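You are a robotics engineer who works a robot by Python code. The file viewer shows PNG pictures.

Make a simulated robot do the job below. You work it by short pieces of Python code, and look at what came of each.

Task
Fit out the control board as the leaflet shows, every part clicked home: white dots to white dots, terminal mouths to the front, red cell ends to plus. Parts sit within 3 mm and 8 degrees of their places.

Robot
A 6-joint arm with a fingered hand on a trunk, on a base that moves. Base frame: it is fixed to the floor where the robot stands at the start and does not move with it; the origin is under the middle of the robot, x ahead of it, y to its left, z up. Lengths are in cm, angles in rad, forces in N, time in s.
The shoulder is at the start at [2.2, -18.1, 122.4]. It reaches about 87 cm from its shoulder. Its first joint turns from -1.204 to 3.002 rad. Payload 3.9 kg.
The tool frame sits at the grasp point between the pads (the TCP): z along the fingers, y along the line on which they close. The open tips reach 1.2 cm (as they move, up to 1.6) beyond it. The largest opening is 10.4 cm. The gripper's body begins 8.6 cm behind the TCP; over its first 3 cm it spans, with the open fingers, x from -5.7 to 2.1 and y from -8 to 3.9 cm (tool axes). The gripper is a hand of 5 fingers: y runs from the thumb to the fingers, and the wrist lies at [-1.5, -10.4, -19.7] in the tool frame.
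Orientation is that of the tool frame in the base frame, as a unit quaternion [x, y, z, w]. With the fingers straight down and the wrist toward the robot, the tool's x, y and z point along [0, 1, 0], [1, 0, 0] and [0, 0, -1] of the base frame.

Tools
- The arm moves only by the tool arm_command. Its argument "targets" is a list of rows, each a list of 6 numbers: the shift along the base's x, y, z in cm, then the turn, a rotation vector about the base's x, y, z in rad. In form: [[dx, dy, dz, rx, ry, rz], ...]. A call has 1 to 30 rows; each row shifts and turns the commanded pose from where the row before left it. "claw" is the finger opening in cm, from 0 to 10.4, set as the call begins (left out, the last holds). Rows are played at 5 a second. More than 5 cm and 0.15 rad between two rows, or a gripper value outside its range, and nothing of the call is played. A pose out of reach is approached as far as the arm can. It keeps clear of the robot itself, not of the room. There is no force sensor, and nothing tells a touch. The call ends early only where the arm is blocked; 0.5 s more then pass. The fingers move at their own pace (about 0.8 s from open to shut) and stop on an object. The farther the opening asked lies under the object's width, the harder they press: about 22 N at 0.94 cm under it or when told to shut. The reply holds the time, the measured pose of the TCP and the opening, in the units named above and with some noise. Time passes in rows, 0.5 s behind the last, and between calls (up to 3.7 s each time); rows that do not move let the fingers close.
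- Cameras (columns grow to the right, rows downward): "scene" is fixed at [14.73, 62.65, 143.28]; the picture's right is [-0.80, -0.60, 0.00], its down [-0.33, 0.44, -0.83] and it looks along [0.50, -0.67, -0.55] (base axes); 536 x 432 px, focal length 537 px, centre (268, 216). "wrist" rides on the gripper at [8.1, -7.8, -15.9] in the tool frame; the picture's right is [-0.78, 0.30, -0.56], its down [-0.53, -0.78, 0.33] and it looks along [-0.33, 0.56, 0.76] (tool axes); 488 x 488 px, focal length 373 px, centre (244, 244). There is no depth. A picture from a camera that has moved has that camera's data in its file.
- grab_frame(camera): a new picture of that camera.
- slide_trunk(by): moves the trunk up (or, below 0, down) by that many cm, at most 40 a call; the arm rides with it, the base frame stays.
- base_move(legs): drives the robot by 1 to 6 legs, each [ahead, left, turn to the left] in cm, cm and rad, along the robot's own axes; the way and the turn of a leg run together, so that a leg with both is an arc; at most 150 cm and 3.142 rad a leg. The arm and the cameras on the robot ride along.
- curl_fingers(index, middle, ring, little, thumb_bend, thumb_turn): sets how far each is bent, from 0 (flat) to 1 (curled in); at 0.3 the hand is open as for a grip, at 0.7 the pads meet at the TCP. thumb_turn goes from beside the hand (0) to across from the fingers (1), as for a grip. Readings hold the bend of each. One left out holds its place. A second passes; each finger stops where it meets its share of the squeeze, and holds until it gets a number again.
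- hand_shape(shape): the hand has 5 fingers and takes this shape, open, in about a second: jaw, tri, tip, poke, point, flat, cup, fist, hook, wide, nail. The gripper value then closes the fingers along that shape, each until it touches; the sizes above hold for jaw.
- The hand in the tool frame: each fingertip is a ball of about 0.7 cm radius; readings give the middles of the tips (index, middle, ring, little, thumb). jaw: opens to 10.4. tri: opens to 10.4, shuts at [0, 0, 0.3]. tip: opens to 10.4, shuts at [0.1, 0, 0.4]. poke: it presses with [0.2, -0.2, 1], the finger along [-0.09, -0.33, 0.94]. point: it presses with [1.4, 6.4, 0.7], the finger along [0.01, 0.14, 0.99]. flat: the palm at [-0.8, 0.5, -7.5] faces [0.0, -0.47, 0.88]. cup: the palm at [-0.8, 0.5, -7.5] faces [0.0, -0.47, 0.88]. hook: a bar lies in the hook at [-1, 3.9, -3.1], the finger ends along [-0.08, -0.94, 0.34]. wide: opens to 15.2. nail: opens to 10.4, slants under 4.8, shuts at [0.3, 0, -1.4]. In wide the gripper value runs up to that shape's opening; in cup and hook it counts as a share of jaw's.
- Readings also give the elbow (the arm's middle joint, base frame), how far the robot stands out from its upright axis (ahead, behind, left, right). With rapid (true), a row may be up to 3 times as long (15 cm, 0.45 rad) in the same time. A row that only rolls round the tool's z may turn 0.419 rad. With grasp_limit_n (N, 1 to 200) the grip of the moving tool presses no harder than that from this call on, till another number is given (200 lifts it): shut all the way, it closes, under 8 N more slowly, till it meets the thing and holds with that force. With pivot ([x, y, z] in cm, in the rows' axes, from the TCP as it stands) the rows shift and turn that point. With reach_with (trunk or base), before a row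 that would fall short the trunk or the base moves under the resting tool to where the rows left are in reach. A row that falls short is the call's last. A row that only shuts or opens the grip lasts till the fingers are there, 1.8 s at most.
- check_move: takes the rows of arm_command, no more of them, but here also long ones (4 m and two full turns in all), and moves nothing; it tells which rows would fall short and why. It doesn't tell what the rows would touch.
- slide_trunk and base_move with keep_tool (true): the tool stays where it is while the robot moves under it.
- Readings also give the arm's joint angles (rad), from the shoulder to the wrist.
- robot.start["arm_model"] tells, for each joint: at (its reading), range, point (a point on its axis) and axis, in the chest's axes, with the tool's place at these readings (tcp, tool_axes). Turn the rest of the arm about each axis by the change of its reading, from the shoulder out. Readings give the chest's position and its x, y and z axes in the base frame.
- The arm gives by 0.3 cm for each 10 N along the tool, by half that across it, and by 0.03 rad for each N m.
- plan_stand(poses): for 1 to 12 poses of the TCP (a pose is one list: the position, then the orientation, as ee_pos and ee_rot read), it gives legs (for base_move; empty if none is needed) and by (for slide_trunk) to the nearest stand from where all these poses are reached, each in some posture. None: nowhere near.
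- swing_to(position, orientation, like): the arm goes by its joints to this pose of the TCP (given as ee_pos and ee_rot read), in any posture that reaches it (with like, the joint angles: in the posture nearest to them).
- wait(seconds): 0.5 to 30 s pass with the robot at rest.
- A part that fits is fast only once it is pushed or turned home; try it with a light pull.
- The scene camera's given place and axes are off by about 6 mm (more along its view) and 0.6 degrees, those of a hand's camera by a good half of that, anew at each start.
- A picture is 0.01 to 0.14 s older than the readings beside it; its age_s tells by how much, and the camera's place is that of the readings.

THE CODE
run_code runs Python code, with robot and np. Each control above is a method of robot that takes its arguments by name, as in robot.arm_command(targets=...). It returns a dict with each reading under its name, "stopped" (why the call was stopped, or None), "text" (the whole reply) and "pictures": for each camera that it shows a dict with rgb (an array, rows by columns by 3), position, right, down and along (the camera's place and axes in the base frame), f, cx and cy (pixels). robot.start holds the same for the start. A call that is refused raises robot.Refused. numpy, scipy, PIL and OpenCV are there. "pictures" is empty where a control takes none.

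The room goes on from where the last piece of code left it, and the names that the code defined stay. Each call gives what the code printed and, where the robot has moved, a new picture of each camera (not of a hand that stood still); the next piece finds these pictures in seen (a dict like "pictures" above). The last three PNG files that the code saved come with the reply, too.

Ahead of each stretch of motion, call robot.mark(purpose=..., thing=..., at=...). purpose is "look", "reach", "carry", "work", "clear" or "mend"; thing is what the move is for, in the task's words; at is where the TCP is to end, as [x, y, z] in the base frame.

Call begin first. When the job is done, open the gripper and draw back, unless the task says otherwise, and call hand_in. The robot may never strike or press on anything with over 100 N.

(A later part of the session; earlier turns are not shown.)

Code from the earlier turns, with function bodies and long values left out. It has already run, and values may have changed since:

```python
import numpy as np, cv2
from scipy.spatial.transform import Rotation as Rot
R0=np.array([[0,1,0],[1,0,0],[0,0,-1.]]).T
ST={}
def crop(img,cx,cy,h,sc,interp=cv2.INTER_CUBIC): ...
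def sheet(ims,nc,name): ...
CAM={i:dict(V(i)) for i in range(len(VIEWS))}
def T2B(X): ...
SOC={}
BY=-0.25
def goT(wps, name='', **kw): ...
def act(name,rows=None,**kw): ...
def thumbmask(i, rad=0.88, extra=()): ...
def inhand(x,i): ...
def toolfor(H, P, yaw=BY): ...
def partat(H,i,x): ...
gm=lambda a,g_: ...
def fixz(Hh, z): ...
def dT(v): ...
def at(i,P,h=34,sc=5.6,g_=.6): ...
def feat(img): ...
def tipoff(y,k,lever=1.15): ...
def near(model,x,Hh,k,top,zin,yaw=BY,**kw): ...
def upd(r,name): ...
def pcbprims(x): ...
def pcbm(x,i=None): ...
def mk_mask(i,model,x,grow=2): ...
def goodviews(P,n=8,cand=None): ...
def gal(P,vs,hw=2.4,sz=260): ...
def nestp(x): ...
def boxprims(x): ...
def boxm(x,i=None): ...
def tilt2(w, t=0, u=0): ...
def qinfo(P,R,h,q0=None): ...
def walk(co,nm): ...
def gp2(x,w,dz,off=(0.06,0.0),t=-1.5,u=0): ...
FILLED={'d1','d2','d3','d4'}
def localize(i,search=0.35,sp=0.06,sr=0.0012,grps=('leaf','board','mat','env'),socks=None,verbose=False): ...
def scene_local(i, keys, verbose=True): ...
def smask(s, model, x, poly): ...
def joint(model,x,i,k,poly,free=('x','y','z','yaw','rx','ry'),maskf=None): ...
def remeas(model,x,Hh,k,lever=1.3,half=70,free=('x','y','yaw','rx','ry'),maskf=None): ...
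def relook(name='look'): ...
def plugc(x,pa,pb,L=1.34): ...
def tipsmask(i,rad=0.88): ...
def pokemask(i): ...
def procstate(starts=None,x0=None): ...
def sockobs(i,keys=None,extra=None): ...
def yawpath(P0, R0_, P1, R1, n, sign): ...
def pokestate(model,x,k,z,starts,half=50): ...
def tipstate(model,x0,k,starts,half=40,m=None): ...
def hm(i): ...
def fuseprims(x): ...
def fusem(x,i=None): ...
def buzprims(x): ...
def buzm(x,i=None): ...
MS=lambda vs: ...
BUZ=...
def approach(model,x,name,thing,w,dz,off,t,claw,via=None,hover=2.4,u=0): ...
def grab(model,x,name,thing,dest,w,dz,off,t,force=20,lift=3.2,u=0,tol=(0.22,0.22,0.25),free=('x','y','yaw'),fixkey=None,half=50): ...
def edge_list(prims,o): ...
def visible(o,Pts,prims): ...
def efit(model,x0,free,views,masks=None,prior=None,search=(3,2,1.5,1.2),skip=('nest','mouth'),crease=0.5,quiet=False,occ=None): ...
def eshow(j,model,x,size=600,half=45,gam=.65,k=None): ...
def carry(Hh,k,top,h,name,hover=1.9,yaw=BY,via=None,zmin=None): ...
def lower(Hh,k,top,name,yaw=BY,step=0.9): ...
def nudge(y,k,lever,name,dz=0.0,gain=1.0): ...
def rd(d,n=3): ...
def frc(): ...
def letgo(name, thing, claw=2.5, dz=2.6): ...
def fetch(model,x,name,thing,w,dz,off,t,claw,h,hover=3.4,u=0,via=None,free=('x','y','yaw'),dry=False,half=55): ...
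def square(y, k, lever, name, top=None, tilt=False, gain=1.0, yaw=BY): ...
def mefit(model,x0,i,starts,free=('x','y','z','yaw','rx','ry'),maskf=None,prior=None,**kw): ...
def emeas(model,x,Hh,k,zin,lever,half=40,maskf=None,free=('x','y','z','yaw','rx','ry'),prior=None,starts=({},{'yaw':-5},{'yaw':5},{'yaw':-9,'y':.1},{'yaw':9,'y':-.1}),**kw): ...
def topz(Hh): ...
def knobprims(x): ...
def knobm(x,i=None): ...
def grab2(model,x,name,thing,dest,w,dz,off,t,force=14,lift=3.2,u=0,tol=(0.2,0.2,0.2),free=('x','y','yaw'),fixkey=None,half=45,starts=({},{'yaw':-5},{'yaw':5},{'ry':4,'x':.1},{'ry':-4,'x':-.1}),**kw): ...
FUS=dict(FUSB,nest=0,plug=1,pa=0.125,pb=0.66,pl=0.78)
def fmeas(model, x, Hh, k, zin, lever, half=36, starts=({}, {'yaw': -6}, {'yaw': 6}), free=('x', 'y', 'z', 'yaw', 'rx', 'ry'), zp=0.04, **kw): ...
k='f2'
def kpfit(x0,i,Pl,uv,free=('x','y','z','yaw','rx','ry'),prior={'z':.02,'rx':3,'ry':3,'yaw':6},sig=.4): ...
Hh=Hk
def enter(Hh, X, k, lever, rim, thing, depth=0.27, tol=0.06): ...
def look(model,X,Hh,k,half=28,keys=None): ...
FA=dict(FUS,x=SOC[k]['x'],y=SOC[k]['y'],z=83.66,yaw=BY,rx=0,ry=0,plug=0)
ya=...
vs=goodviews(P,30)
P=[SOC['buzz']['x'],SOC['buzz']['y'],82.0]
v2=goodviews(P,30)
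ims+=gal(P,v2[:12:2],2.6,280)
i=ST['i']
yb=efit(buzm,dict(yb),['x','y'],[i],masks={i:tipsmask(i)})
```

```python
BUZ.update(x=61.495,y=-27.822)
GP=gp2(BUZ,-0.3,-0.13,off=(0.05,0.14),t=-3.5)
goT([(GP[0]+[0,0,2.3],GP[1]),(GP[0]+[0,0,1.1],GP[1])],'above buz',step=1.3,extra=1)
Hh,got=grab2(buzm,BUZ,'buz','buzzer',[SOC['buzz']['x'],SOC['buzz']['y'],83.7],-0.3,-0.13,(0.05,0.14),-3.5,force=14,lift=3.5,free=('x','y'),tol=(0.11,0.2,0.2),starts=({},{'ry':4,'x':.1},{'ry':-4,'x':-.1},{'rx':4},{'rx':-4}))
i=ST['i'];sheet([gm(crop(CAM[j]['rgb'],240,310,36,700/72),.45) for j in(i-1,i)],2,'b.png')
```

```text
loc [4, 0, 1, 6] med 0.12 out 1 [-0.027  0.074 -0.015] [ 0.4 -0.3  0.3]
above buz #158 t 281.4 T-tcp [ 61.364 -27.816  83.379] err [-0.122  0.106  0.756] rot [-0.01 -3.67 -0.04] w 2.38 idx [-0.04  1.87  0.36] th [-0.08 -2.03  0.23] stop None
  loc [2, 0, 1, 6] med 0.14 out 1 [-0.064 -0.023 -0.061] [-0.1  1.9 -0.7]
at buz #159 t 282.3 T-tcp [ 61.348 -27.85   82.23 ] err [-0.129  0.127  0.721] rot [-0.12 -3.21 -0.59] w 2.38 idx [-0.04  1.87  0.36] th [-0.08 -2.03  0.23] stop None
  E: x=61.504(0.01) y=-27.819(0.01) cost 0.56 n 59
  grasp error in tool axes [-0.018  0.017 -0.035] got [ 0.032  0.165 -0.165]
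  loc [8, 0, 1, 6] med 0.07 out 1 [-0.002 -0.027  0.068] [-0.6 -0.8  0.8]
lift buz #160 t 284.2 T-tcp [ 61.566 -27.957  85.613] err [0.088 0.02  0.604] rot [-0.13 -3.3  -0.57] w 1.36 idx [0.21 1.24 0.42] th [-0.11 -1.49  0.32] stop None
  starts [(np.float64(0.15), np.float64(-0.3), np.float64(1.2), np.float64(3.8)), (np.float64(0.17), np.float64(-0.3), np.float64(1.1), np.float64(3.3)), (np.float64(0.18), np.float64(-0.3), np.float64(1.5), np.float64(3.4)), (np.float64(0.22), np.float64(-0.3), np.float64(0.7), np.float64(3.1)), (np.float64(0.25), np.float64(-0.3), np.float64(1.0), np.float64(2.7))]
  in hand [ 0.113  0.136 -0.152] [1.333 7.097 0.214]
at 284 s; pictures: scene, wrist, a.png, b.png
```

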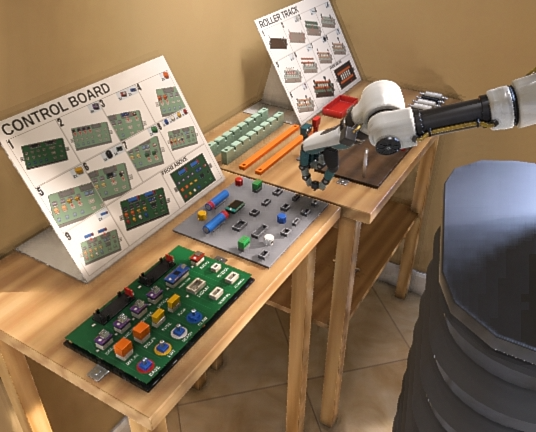

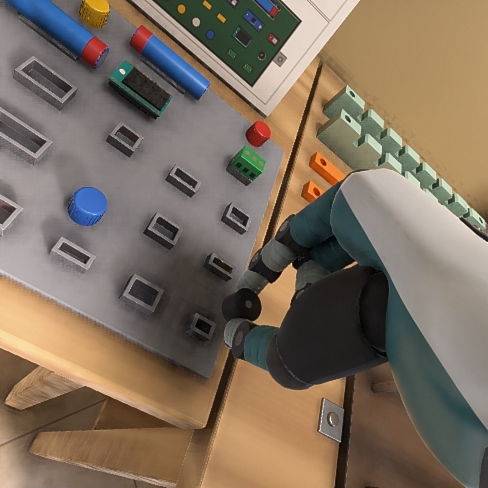

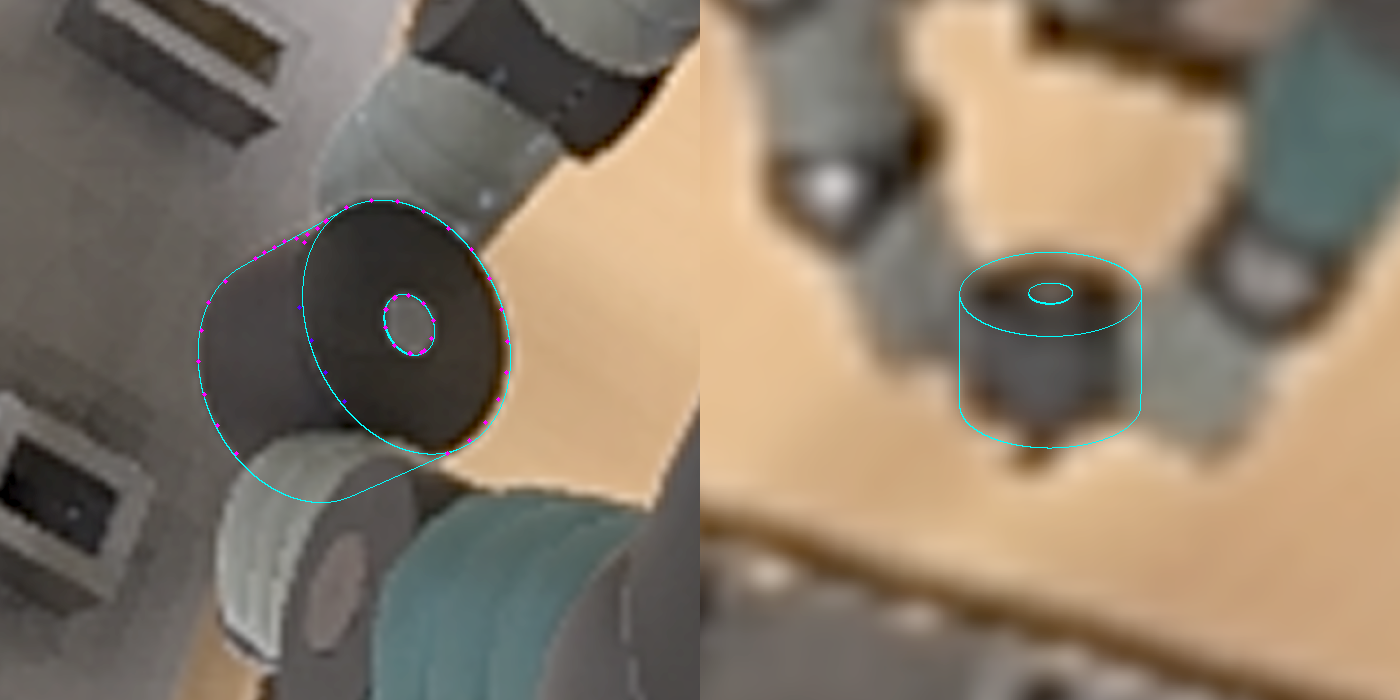

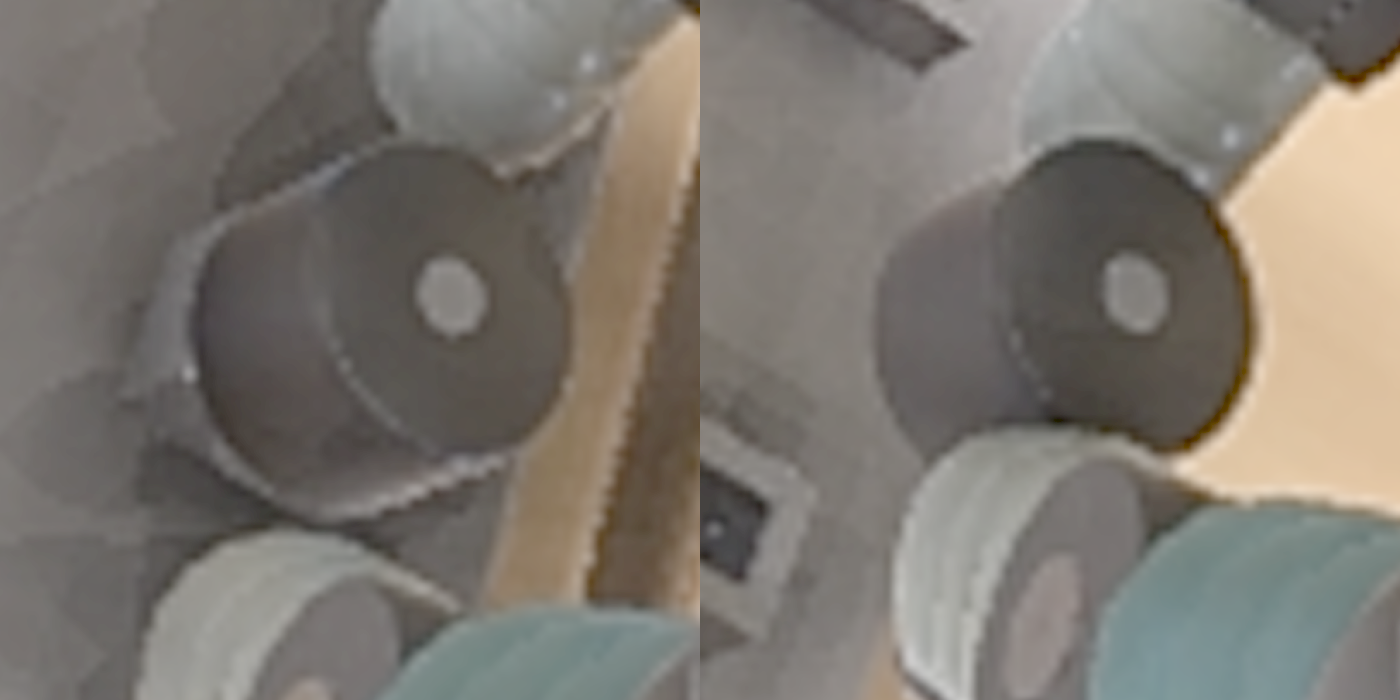

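```python
BZ=dict(BUZ,nest=0,plug=1,pa=0.2,pb=0.4,pl=0.78);zin=-0.16
Hb160=Hh;Hh=fixz(Hh,zin);k='buzz'
Hc=(Hh[0],Rot.from_matrix(R0.T@Rot.from_rotvec(np.radians([0.8,5.8,0.2])).as_matrix()).as_matrix())
Pn=toolfor(Hc,[SOC[k]['x'],SOC[k]['y'],84.4]);print([(h,qinfo(*Pn,h)) for h in(36,40,44)])
carry(Hc,k,84.42,41,'buz',hover=1.7)
i=ST['i'];y=mefit(buzm,partat(Hh,i,dict(BZ,plug=0)),i,({},{'ry':-3},{'rx':3},{'rx':-3},{'ry':3}),free=('x','y','z','rx','ry'),prior={'z':.04,'rx':4,'ry':4})
Hn=inhand(y,i);print(Hn[0],np.degrees(Rot.from_matrix(R0@Hn[1]).as_rotvec()));scene_local(i,['disp','t1','t2'],False)
sheet([eshow(i,buzm,dict(y,plug=1),700,34,.5,k=k),eshow('S%d'%i,buzm,dict(y,plug=1),700,14,.5,k=k)],2,'a.png')
```

```text
[(36, ([-0.14, 0.14, 1.76, -0.31, -1.0, 0.68], 'lim 0.54 (j1)', 'body 0.12', 'sig 0.40')), (40, ([-0.21, 0.23, 1.79, -0.3, -1.01, 0.79], 'lim 0.63 (j1)', 'body 0.20', 'sig 0.41')), (44, ([-0.29, 0.31, 1.83, -0.29, -1.02, 0.92], 'lim 0.69 (j3)', 'body 0.28', 'sig 0.41'))]
rows 5 sig 0.26 lim 0.65 body 0.24 maxstep 0.18 end [-0.231  0.261  1.86  -0.272 -1.07   0.811]
  pre [ 60.097 -15.842  85.949] ([-0.23, 0.25, 1.8, -0.29, -1.02, 0.82], 'lim 0.65 (j1)', 'body 0.22', 'sig 0.41')
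  loc [17, 0, 1, 5] med 0.12 out 2 [0.004 0.033 0.023] [ 0.4  0.5 -0.2]
carry buz #161 t 285.8 T-tcp [ 59.959 -15.998  86.115] err [-0.05  -0.136  0.77 ] rot [ -1.98  -5.59 -20.54] w 1.21 idx [0.11 1.3  0.41] th [-0.02 -1.42  0.34] stop None
  loc [53, 19, 0, 0] med 0.06 out 0 [ 0.01   0.015 -0.082] [-0.1 -0.6 -1.1]
turn #162 t 287.4 T-tcp [66.109  1.235 86.135] err [ 0.286 -0.014  0.79 ] rot [-1.   -5.76 -0.45] w 1.21 idx [0.11 1.3  0.41] th [-0.02 -1.42  0.34] stop None
  base [12.76, 11.16, 0.711]
  starts [(np.float64(0.27), np.float64(-0.2), np.float64(2.8), np.float64(-0.7)), (np.float64(0.28), np.float64(-0.2), np.float64(2.2), np.float64(-1.7)), (np.float64(0.28), np.float64(-0.2), np.float64(2.4), np.float64(-0.9)), (np.float64(0.31), np.float64(-0.2), np.float64(2.1), np.float64(-1.1)), (np.float64(0.32), np.float64(-0.2), np.float64(2.6), np.float64(-0.4))]
[ 0.117  0.173 -0.147] [3.761 5.073 0.096]
at 287 s; pictures: scene, wrist, a.png
```

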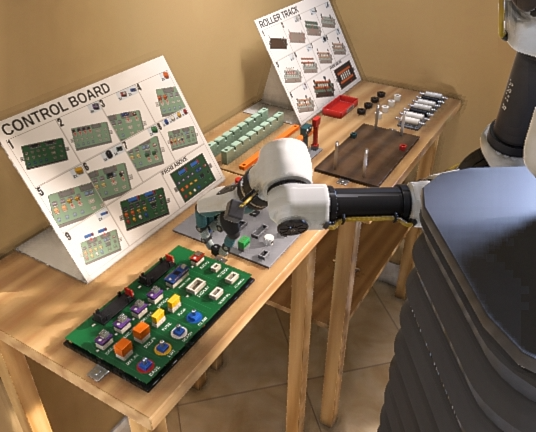

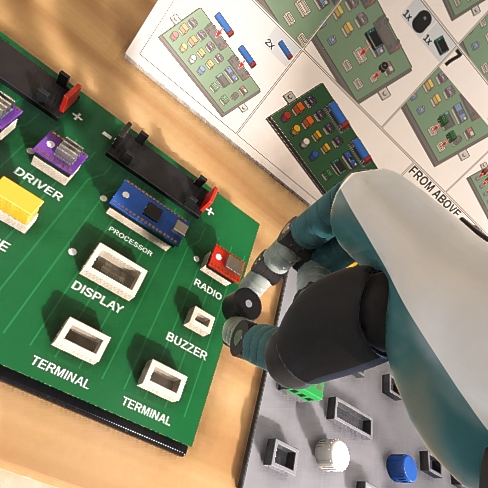

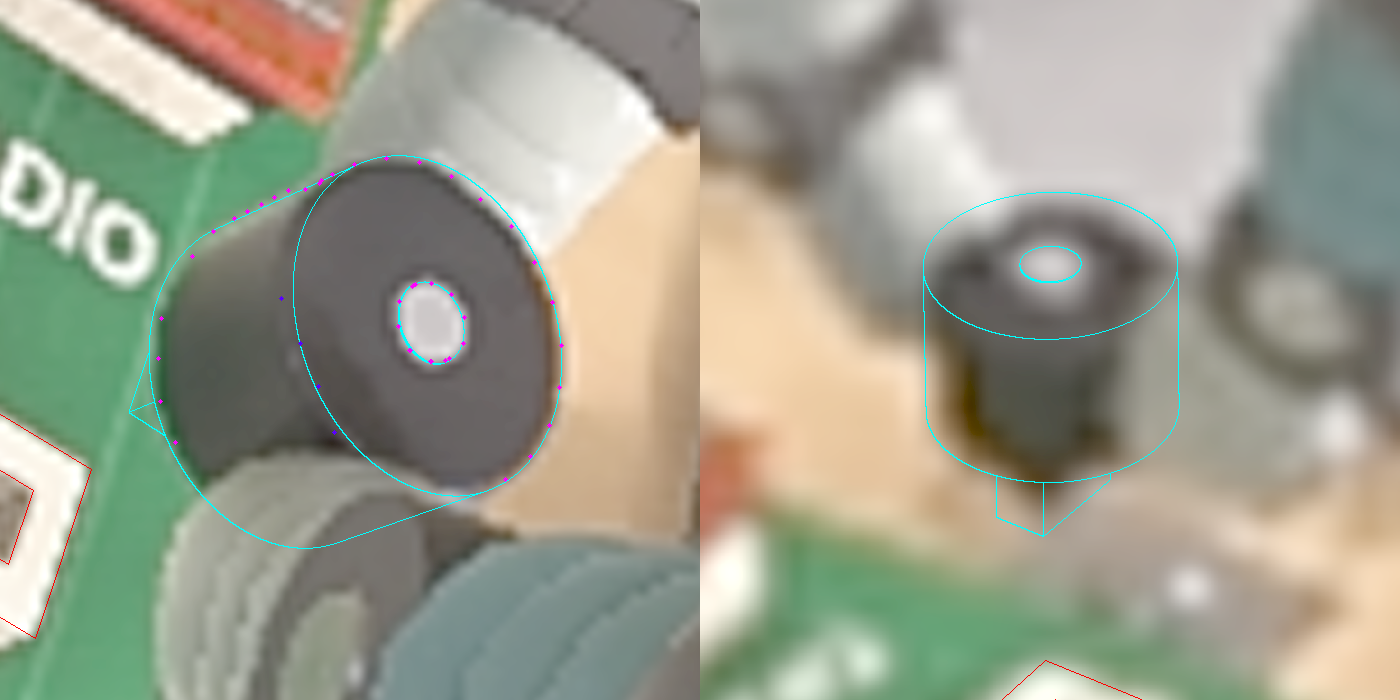

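```python
B0=dict(BZ,plug=0);ims=[]
for j,x0 in ((157,dict(B0)),(158,dict(B0)),(159,dict(B0)),(160,partat(Hb160,160,B0)),(161,partat(Hn,161,B0)),(162,partat(Hn,162,B0))):
    yj=efit(buzm,x0,['x','y','rx','ry','r','dr'],[j],masks={j:thumbmask(j)},prior={'rx':6,'ry':6,'r':.1,'dr':.05},crease=.3);Hj=inhand(yj,j);print(j,Hj[0],np.degrees(Rot.from_matrix(R0@Hj[1]).as_rotvec()))
    ims.append(eshow(j,buzm,yj,460,28,.5))
sheet(ims,3,'a.png')
```

```text
E: x=61.508(0.01) y=-27.830(0.01) rx=2.438(1.44) ry=1.783(1.64) r=0.844(0.01) dr=0.202(0.01) cost 0.13 n 52
157 [-0.441 -0.141  3.519] [ 2.06   5.151 -0.786]
  E: x=61.513(0.01) y=-27.832(0.01) rx=2.073(1.42) ry=2.077(1.71) r=0.850(0.01) dr=0.206(0.01) cost 0.13 n 57
158 [-0.016  0.087  0.983] [ 2.081  5.741 -0.363]
  E: x=61.505(0.01) y=-27.833(0.01) rx=0.640(1.31) ry=4.084(1.49) r=0.881(0.01) dr=0.204(0.01) cost 0.45 n 64
159 [ 0.018  0.166 -0.165] [0.739 7.291 0.249]
  E: x=61.695(0.01) y=-27.843(0.01) rx=1.581(1.19) ry=2.699(1.49) r=0.859(0.01) dr=0.205(0.01) cost 0.08 n 51
160 [ 0.114  0.137 -0.152] [1.694 6.007 0.206]
  E: x=60.146(0.01) y=-15.940(0.01) rx=0.786(1.11) ry=0.606(1.51) r=0.861(0.01) dr=0.212(0.01) cost 0.08 n 48
161 [ 0.118  0.171 -0.147] [1.739 6.428 0.187]
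  E: x=66.269(0.01) y=1.351(0.01) rx=2.249(1.30) ry=-2.864(1.51) r=0.861(0.01) dr=0.210(0.01) cost 0.26 n 51
162 [ 0.114  0.174 -0.147] [3.239 2.9   0.143]
at 287 s; pictures: a.png
```

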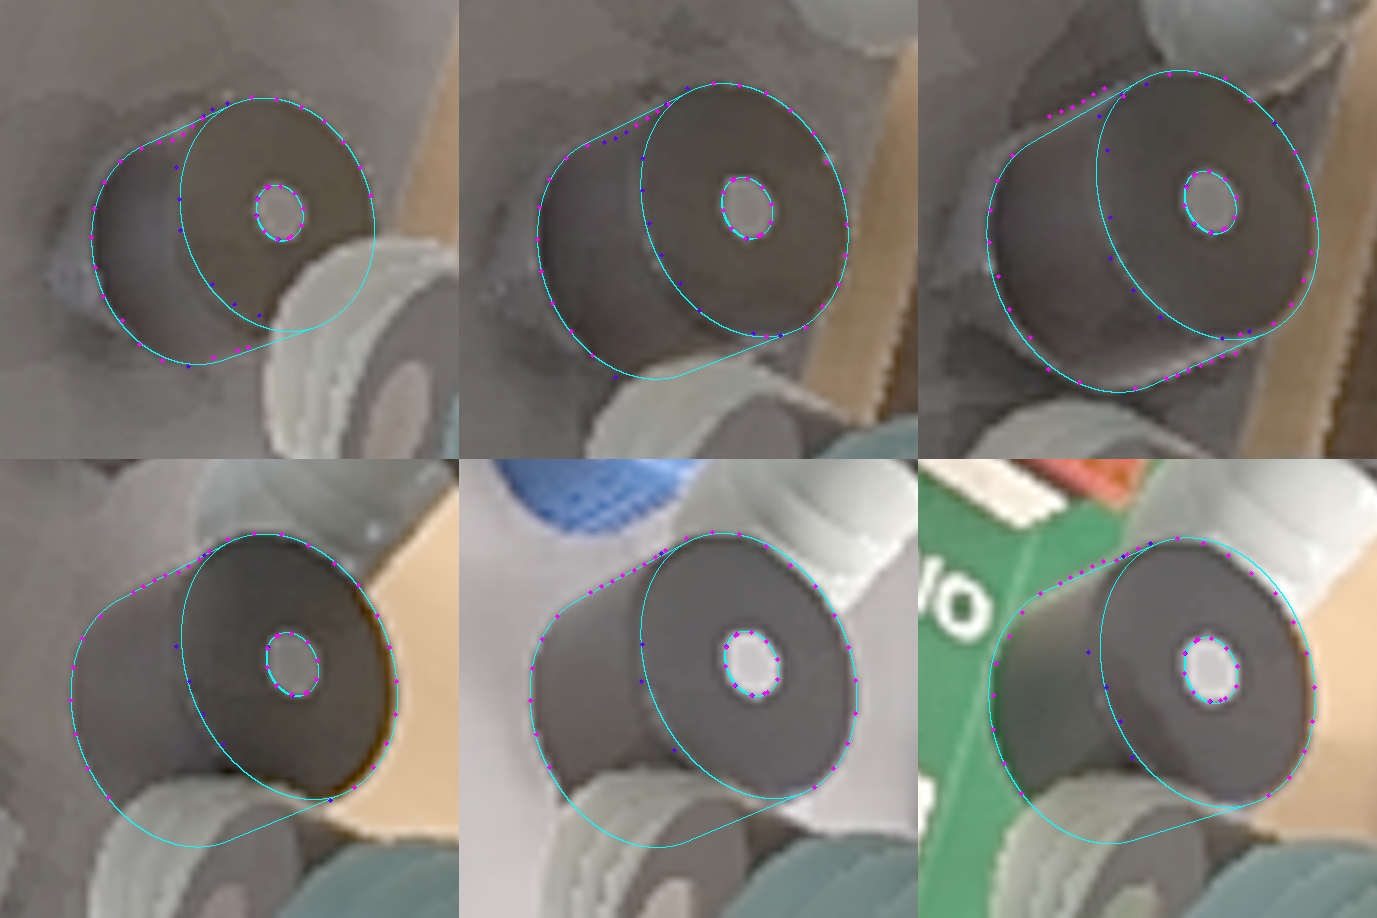

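```python
def mkH(p,rv):return np.array(p,float),R0.T@Rot.from_rotvec(np.radians(rv)).as_matrix()
Hh=fixz(mkH([0.116,0.172,-0.147],[1.0,4.8,0.2]),zin)
lower(Hh,k,84.40,'lower buz')
i=ST['i'];yp=partat(Hh,i,B0);print(rd({q:yp[q] for q in('x','y','z','yaw','rx','ry')}),tipoff(yp,k,1.95))
yj=efit(buzm,yp,['x','y','rx','ry','r','dr'],[i],masks={i:thumbmask(i)},prior={'rx':6,'ry':6,'r':.1,'dr':.05},crease=.3);Hj=inhand(yj,i);print(Hj[0],np.degrees(Rot.from_matrix(R0@Hj[1]).as_rotvec()))
BZ.update(pa=.17,pb=.36);look(buzm,BZ,Hh,k,30)
```

```text
loc [45, 15, 0, 0] med 0.06 out 0 [ 0.026 -0.074 -0.076] [-0.8  2.2  2.1]
lower buz #163 t 288.6 T-tcp [66.132  1.732 84.182] err [ 0.027 -0.042  0.723] rot [-0.89 -4.84 -0.49] w 1.21 idx [0.11 1.3  0.41] th [-0.02 -1.42  0.34] stop None
{'x': 66.284, 'y': 1.856, 'z': 84.354, 'yaw': -0.28, 'rx': 0.117, 'ry': -0.041} [0.029 0.106]
  E: x=66.283(0.01) y=1.862(0.01) rx=1.270(1.20) ry=0.895(1.59) r=0.862(0.01) dr=0.210(0.01) cost 0.20 n 50
[ 0.128  0.164 -0.16 ] [2.15  5.738 0.149]
at 289 s; pictures: scene, wrist, a.png
```

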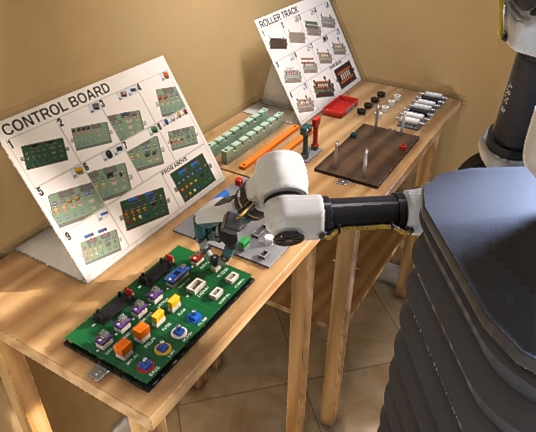

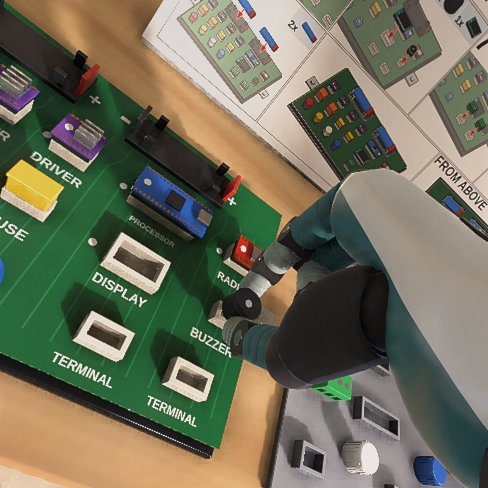

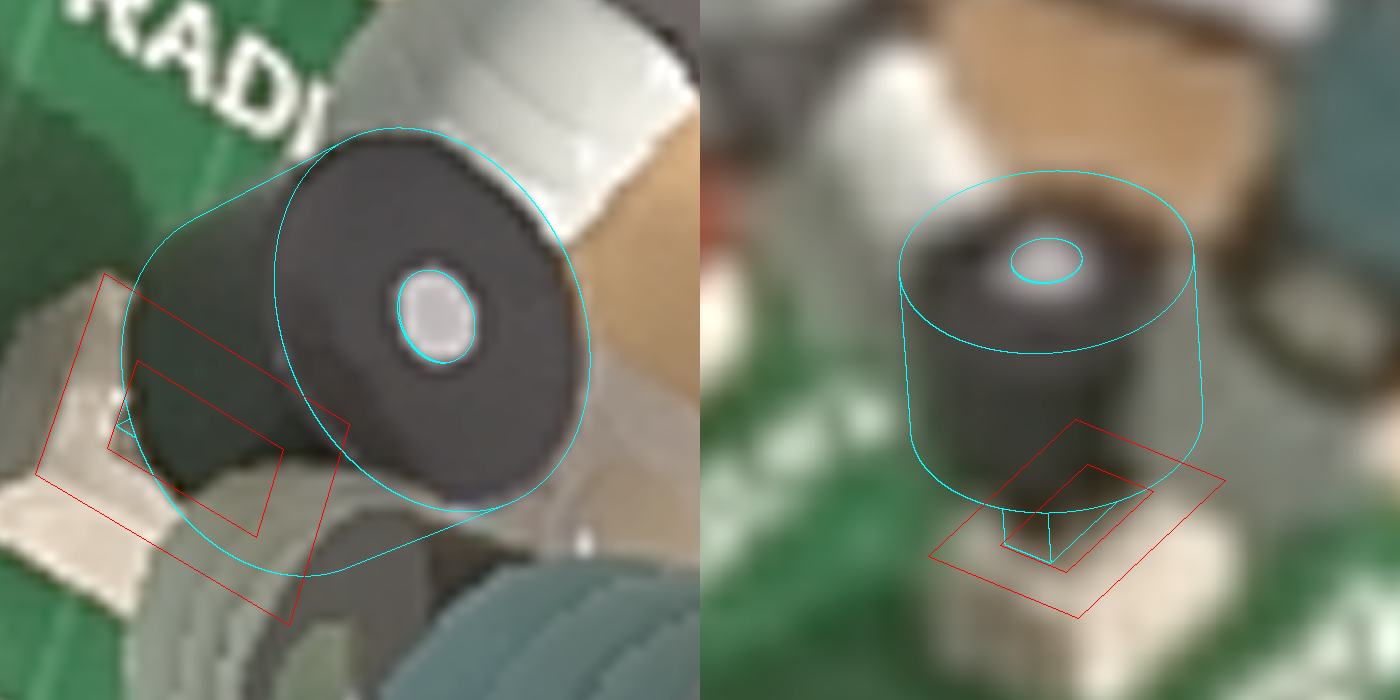

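```python
ok=enter(Hh,BZ,k,1.95,84.18,'buzzer');look(buzm,BZ,Hh,k,30)
i=ST['i'];yj=efit(buzm,partat(Hh,i,B0),['x','y','rx','ry','r','dr'],[i],masks={i:thumbmask(i)},prior={'rx':6,'ry':6,'r':.1,'dr':.05},crease=.3);Hj=inhand(yj,i);print(Hj[0],np.degrees(Rot.from_matrix(R0@Hj[1]).as_rotvec()))
```

```text
loc [44, 15, 0, 0] med 0.05 out 0 [ 0.047 -0.013  0.001] [-0.3 -0.9 -0.2]
centre #164 t 289.2 T-tcp [66.126  1.531 84.123] err [ 0.05  -0.138  0.698] rot [-0.89 -4.84 -0.47] w 1.21 idx [0.11 1.3  0.41] th [-0.02 -1.42  0.34] stop None
  off [ 0.023 -0.095] top 84.29420321555456
  E: x=66.278(0.01) y=1.657(0.01) rx=1.488(1.22) ry=-0.183(1.63) r=0.857(0.01) dr=0.210(0.01) cost 0.23 n 49
[ 0.125  0.165 -0.16 ] [2.362 4.658 0.144]
at 289 s; pictures: scene, wrist, a.png
```

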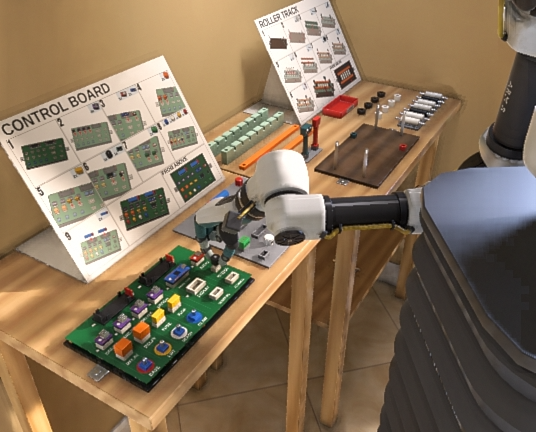

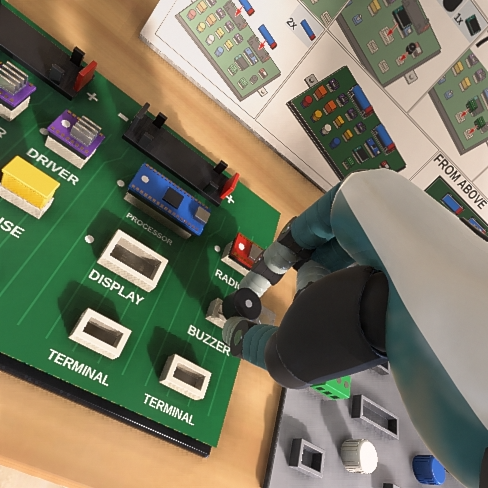

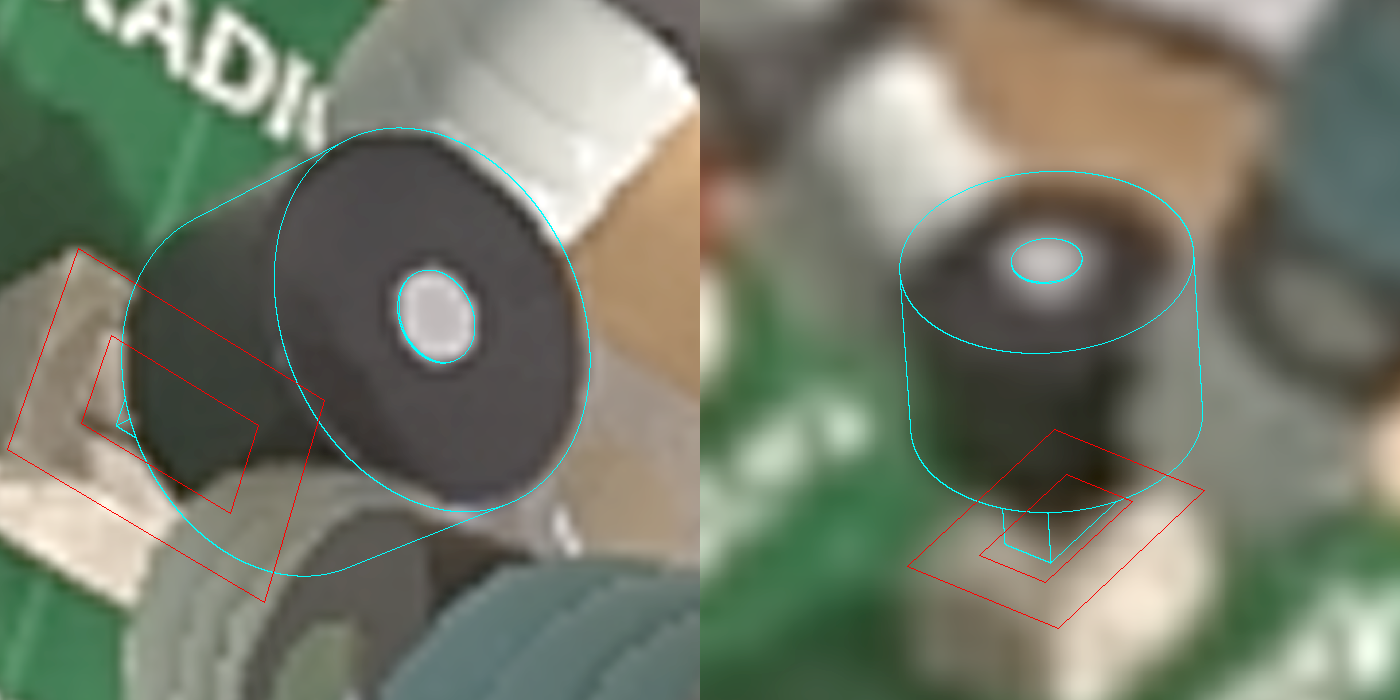

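```python
act('centre',[dT([-0.015,0.06,-0.03]),[0.]*6]);yp=partat(Hh,ST['i'],BZ);e=tipoff(yp,k,1.95);print(e,yp['z'])
if np.abs(e).max()<0.06:
    ST['ez']=ST['p'][2]-ST['cp'][2];robot.mark(purpose='work',thing='buzzer',at=(ST['p']+[0,0,83.52-yp['z']]).tolist());d=yp['z']-84.18+.27
    act('into mouth',[dT([-e[0]*.5,-e[1]*.5,-d*.4]),[0,0,-d*.35,0,0,0],[0,0,-d*.25,0,0,0],[0.]*6]);yp=partat(Hh,ST['i'],BZ);print(yp['z'],frc(),tipoff(yp,k,1.95))
look(buzm,BZ,Hh,k,30)
i=ST['i'];yj=efit(buzm,partat(Hh,i,B0),['x','y','rx','ry','r','dr'],[i],masks={i:thumbmask(i)},prior={'rx':6,'ry':6,'r':.1,'dr':.05},crease=.3);Hj=inhand(yj,i);print(Hj[0],np.degrees(Rot.from_matrix(R0@Hj[1]).as_rotvec()))
```

```text
loc [44, 15, 0, 0] med 0.06 out 0 [ 0.048 -0.016  0.004] [-0.2 -0.8 -0.2]
centre #165 t 289.7 T-tcp [66.144  1.542 84.131] err [ 0.083 -0.187  0.736] rot [-0.89 -4.84 -0.47] w 1.21 idx [0.11 1.3  0.41] th [-0.02 -1.42  0.34] stop None
[ 0.042 -0.084] 84.30252023819703
  E: x=66.296(0.01) y=1.669(0.01) rx=1.376(1.22) ry=0.170(1.64) r=0.857(0.01) dr=0.210(0.01) cost 0.22 n 49
[ 0.126  0.165 -0.16 ] [2.251 5.018 0.147]
at 290 s; pictures: scene, wrist, a.png
```

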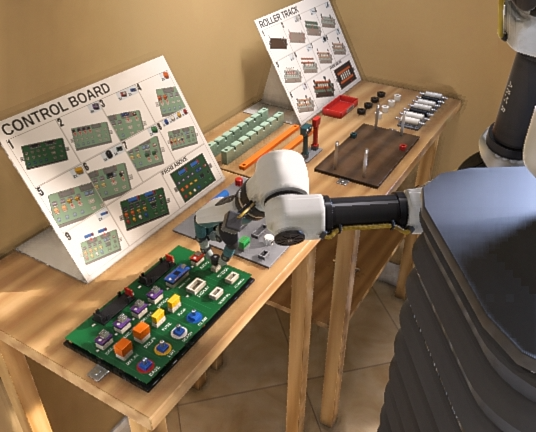

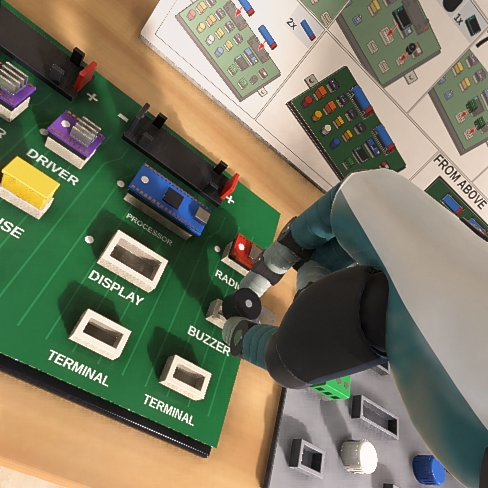

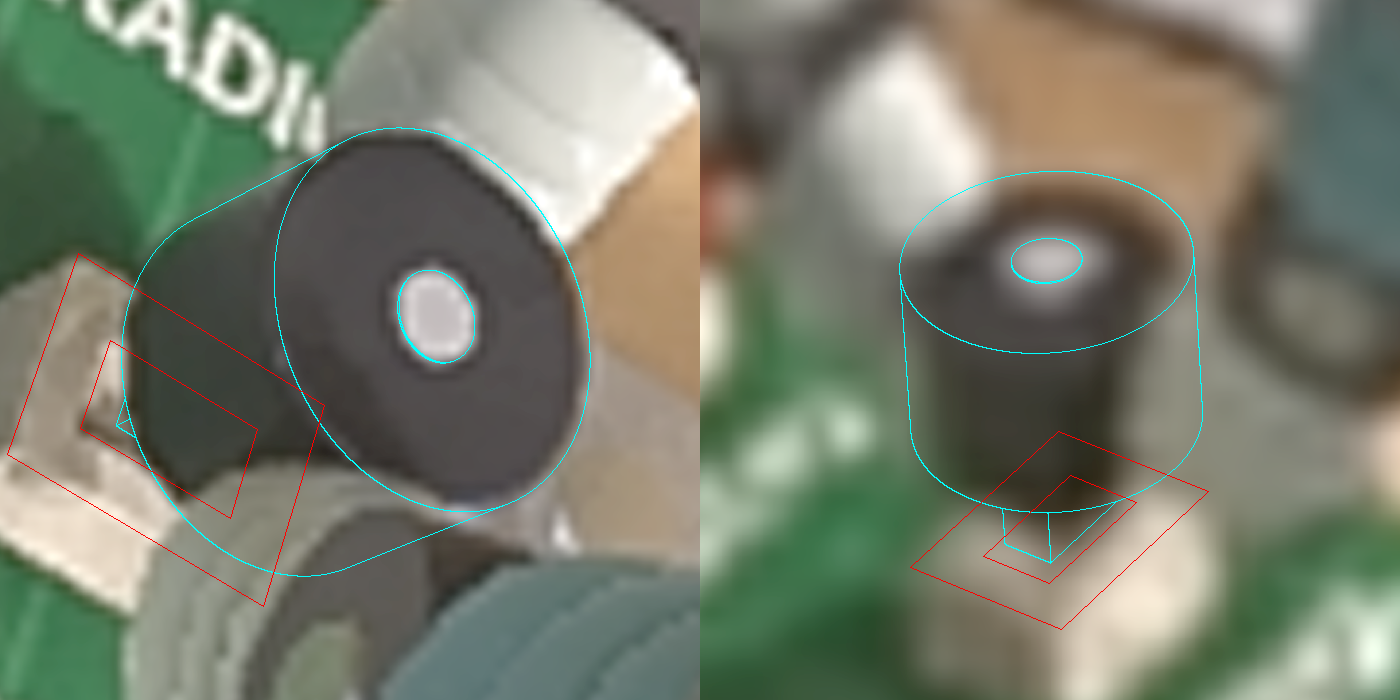

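```python
ST['ez']=0.72;robot.mark(purpose='work',thing='buzzer',at=(ST['p']+[0,0,-0.78]).tolist())
act('into mouth',[dT([-0.035,0.07,-0.03]),[0,0,-0.12,0,0,0],[0,0,-0.14,0,0,0],[0,0,-0.1,0,0,0],[0.]*6]);yp=partat(Hh,ST['i'],BZ);print(yp['z'],frc(),tipoff(yp,k,1.95))
look(buzm,BZ,Hh,k,30)
i=ST['i'];yj=efit(buzm,partat(Hh,i,B0),['x','y','rx','ry','r','dr'],[i],masks={i:thumbmask(i)},prior={'rx':6,'ry':6,'r':.1,'dr':.05},crease=.3);Hj=inhand(yj,i);print(Hj[0],np.degrees(Rot.from_matrix(R0@Hj[1]).as_rotvec()))
```

```text
loc [44, 15, 0, 0] med 0.06 out 0 [-0.044 -0.007 -0.035] [-0.5 -1.3  0. ]
into mouth #166 t 290.8 T-tcp [66.073  1.695 83.964] err [ 0.047 -0.104  0.959] rot [-0.88 -4.89 -0.48] w 1.24 idx [0.32 1.24 0.42] th [-0.05 -1.28  0.26] stop None
84.13551159050655 7.956454179293797 [-0.029  0.069]
  E: x=66.228(0.01) y=1.862(0.01) rx=2.314(1.21) ry=0.279(1.53) r=0.861(0.01) dr=0.212(0.01) cost 0.16 n 49
[ 0.167  0.168 -0.16 ] [3.178 5.175 0.104]
at 291 s; pictures: scene, wrist, a.png
```

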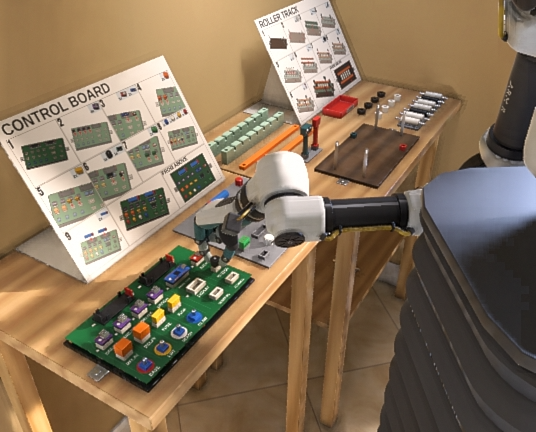

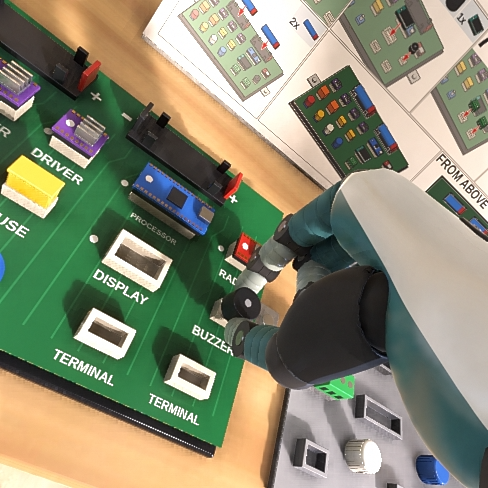

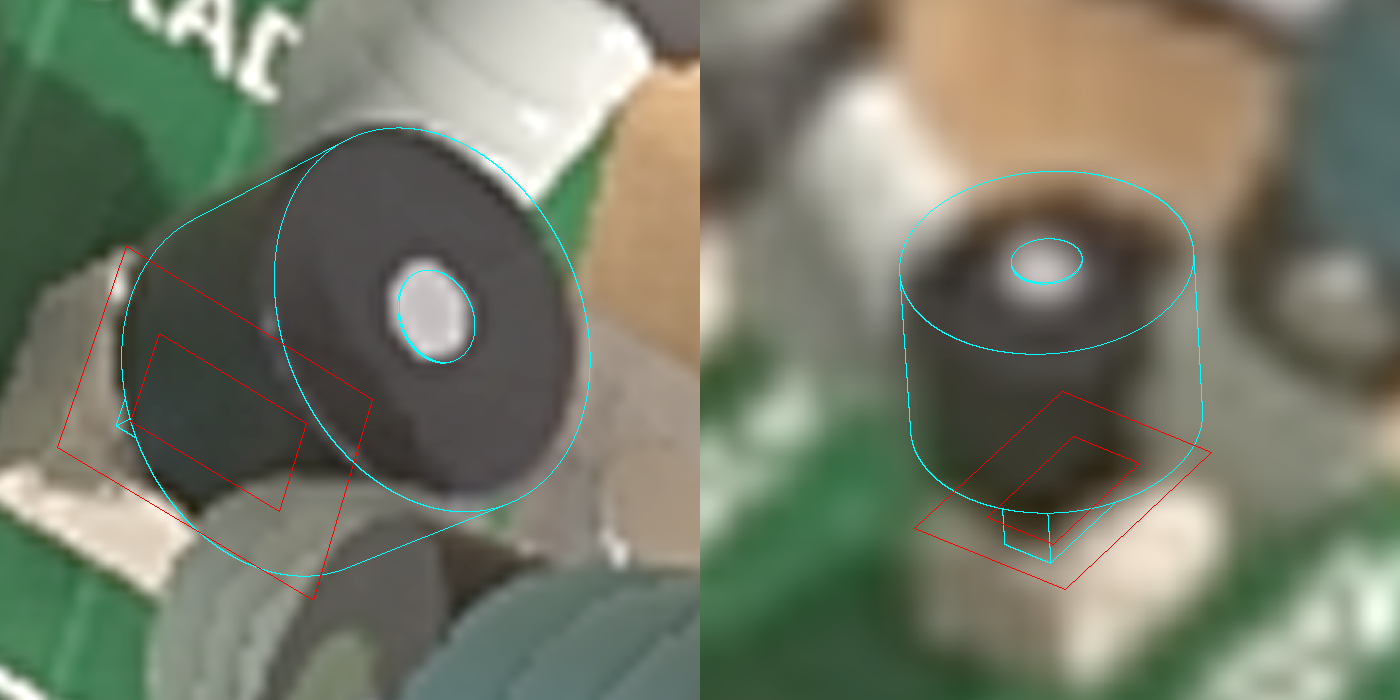

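```python
Hh=fixz(mkH([0.167,0.168,-0.16],[1.8,4.8,0.2]),zin)
act('slide',[dT([0,-0.02,0.17]),dT([0.03,-0.1,0.0]),[0.]*6]);yp=partat(Hh,ST['i'],BZ);print(yp['z'],frc(),tipoff(yp,k,1.95))
i=ST['i'];yj=efit(buzm,partat(Hh,i,B0),['x','y','rx','ry','r','dr'],[i],masks={i:thumbmask(i)},prior={'rx':6,'ry':6,'r':.1,'dr':.05},crease=.3);Hj=inhand(yj,i);print(Hj[0],np.degrees(Rot.from_matrix(R0@Hj[1]).as_rotvec()))
Hh=(Hj[0],Hh[1]);print(tipoff(partat(Hh,i,BZ),k,1.95));look(buzm,BZ,Hh,k,30)
```

```text
loc [44, 15, 0, 0] med 0.05 out 0 [-0.04   0.05  -0.035] [-0.4  0.9 -0.6]
slide #167 t 291.8 T-tcp [66.095  1.593 83.996] err [ 0.04  -0.086  0.821] rot [-0.86 -4.83 -0.47] w 1.18 idx [0.32 1.24 0.42] th [ 0.12 -1.43  0.33] stop None
84.16682846013491 3.3509565152811747 [-0.004  0.039]
  E: x=66.205(0.01) y=1.872(0.01) rx=2.690(1.23) ry=-0.297(1.52) r=0.856(0.01) dr=0.211(0.01) cost 0.24 n 50
[ 0.277  0.121 -0.166] [3.541 4.541 0.131]
[-0.05  0.15]
at 292 s; pictures: scene, wrist, a.png
```

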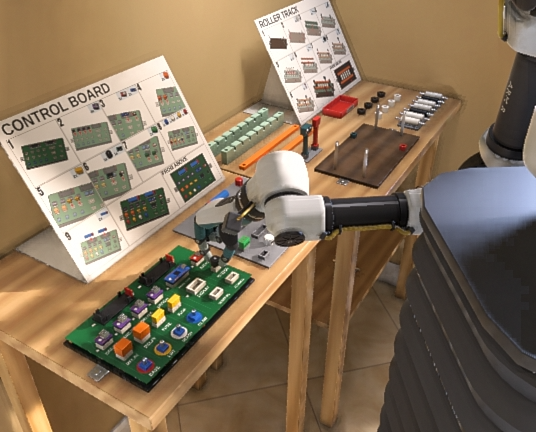

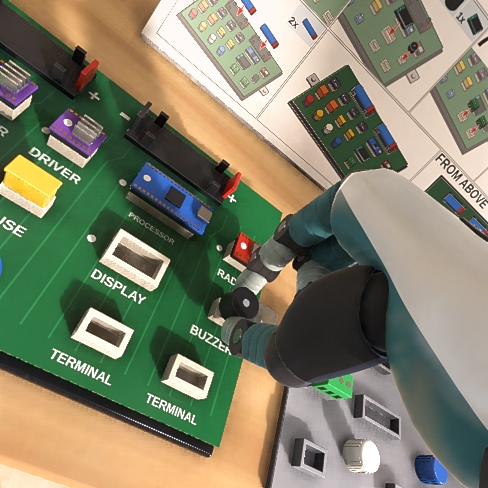

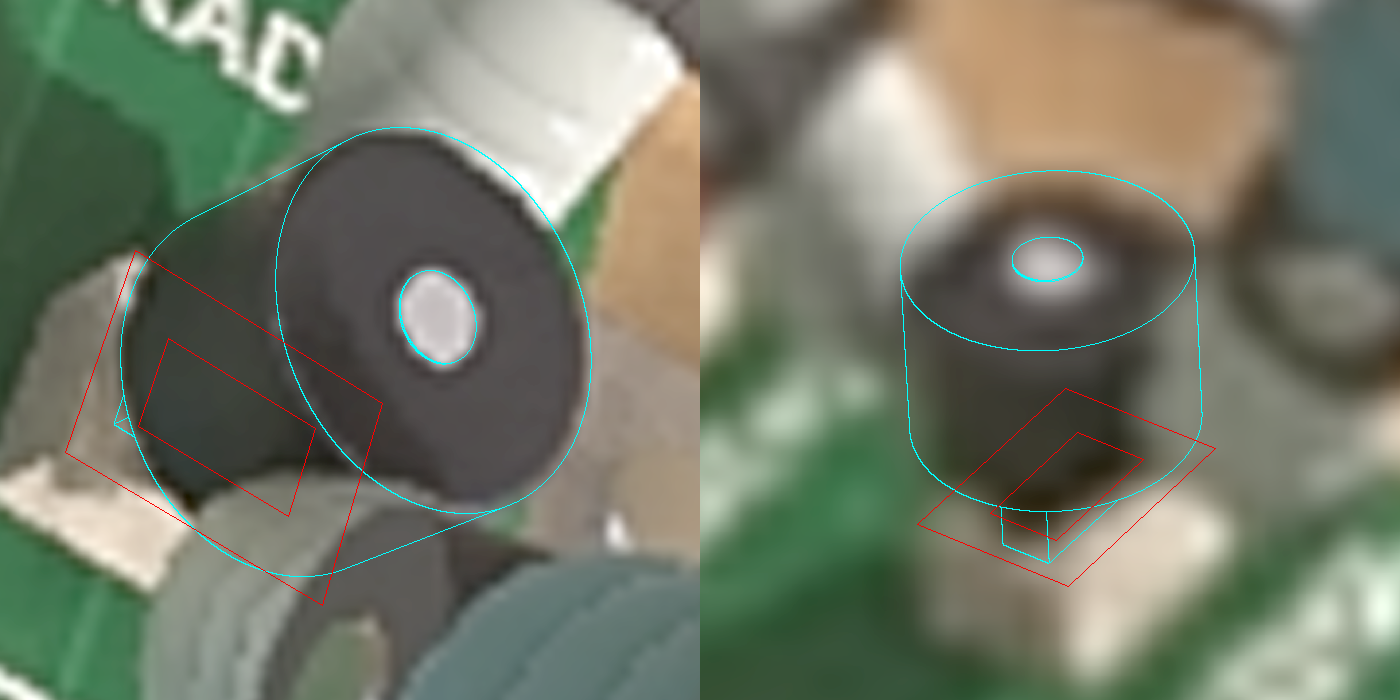

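```python
def bzmeas(Hh,rv=[1.8,4.8,0.2],show=True):
    i=ST['i'];yj=efit(buzm,partat(Hh,i,B0),['x','y','rx','ry','r','dr'],[i],masks={i:thumbmask(i)},prior={'rx':6,'ry':6,'r':.1,'dr':.05},crease=.3,quiet=True);Hj=inhand(yj,i);a=np.degrees(Rot.from_matrix(R0@Hj[1]).as_rotvec())
    Hn=fixz(mkH(Hj[0],[a[0]-1.2,4.8,0.2]),zin);yp=partat(Hn,i,BZ);e=tipoff(yp,k,1.95);print('  in hand',Hn[0],a,'top',np.round([yp['x'],yp['y'],yp['z']],3),'off',e,'F %.1f'%frc())
    if show:look(buzm,BZ,Hn,k,30)
    return Hn,yp,e
act('recentre',[dT([0.0,0.0,0.16]),dT([0.04,-0.13,0.02]),[0.]*6]);Hh,yp,e=bzmeas(Hh)
```

```text
loc [43, 15, 0, 0] med 0.05 out 0 [-0.048 -0.038 -0.046] [-0.8  0.8  1.1]
recentre #168 t 292.5 T-tcp [66.145  1.37  84.218] err [ 0.049 -0.178  0.863] rot [-0.89 -4.82 -0.47] w 1.18 idx [0.32 1.24 0.42] th [ 0.22 -1.34  0.24] stop None
  in hand [ 0.36   0.117 -0.16 ] [4.46  4.134 0.104] top [66.251  1.732 84.382] off [-0.004  0.059] F 4.8
at 293 s; pictures: scene, wrist, a.png
```

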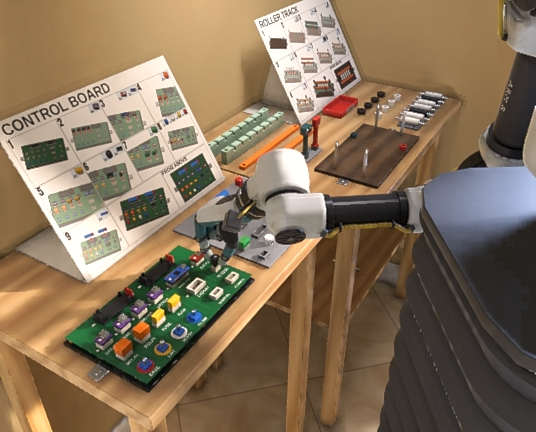

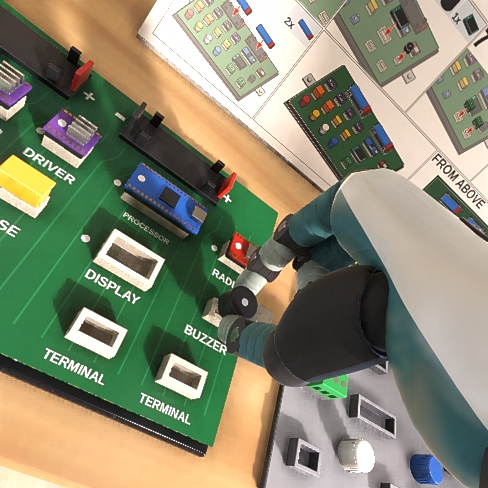

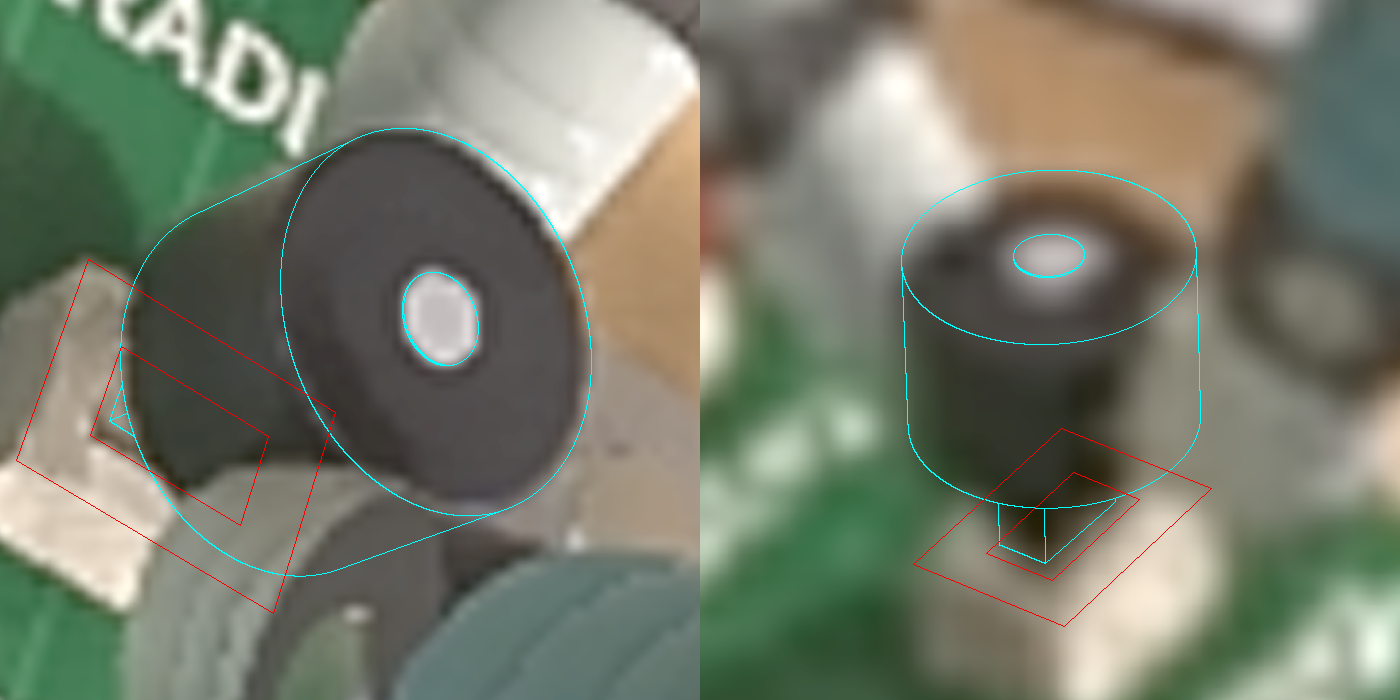

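```python
ST['ez']=0.76
act('into mouth',[dT([0.0,-0.08,-0.06]),[0,0,-0.14,0,0,0],[0,0,-0.12,0,0,0],[0,0,-0.08,0,0,0],[0.]*6]);Hh,yp,e=bzmeas(Hh)
```

```text
loc [44, 15, 0, 0] med 0.05 out 0 [-0.028  0.007  0.038] [-0.   0.8  0.4]
into mouth #169 t 293.6 T-tcp [66.16   1.297 83.887] err [ 0.065 -0.172  0.932] rot [-0.83 -4.98 -0.45] w 1.17 idx [0.32 1.24 0.42] th [ 0.22 -1.34  0.24] stop None
  in hand [ 0.369  0.147 -0.16 ] [3.863 4.178 0.187] top [66.296  1.667 84.054] off [ 0.046 -0.024] F 5.7
at 294 s; pictures: scene, wrist, a.png
```

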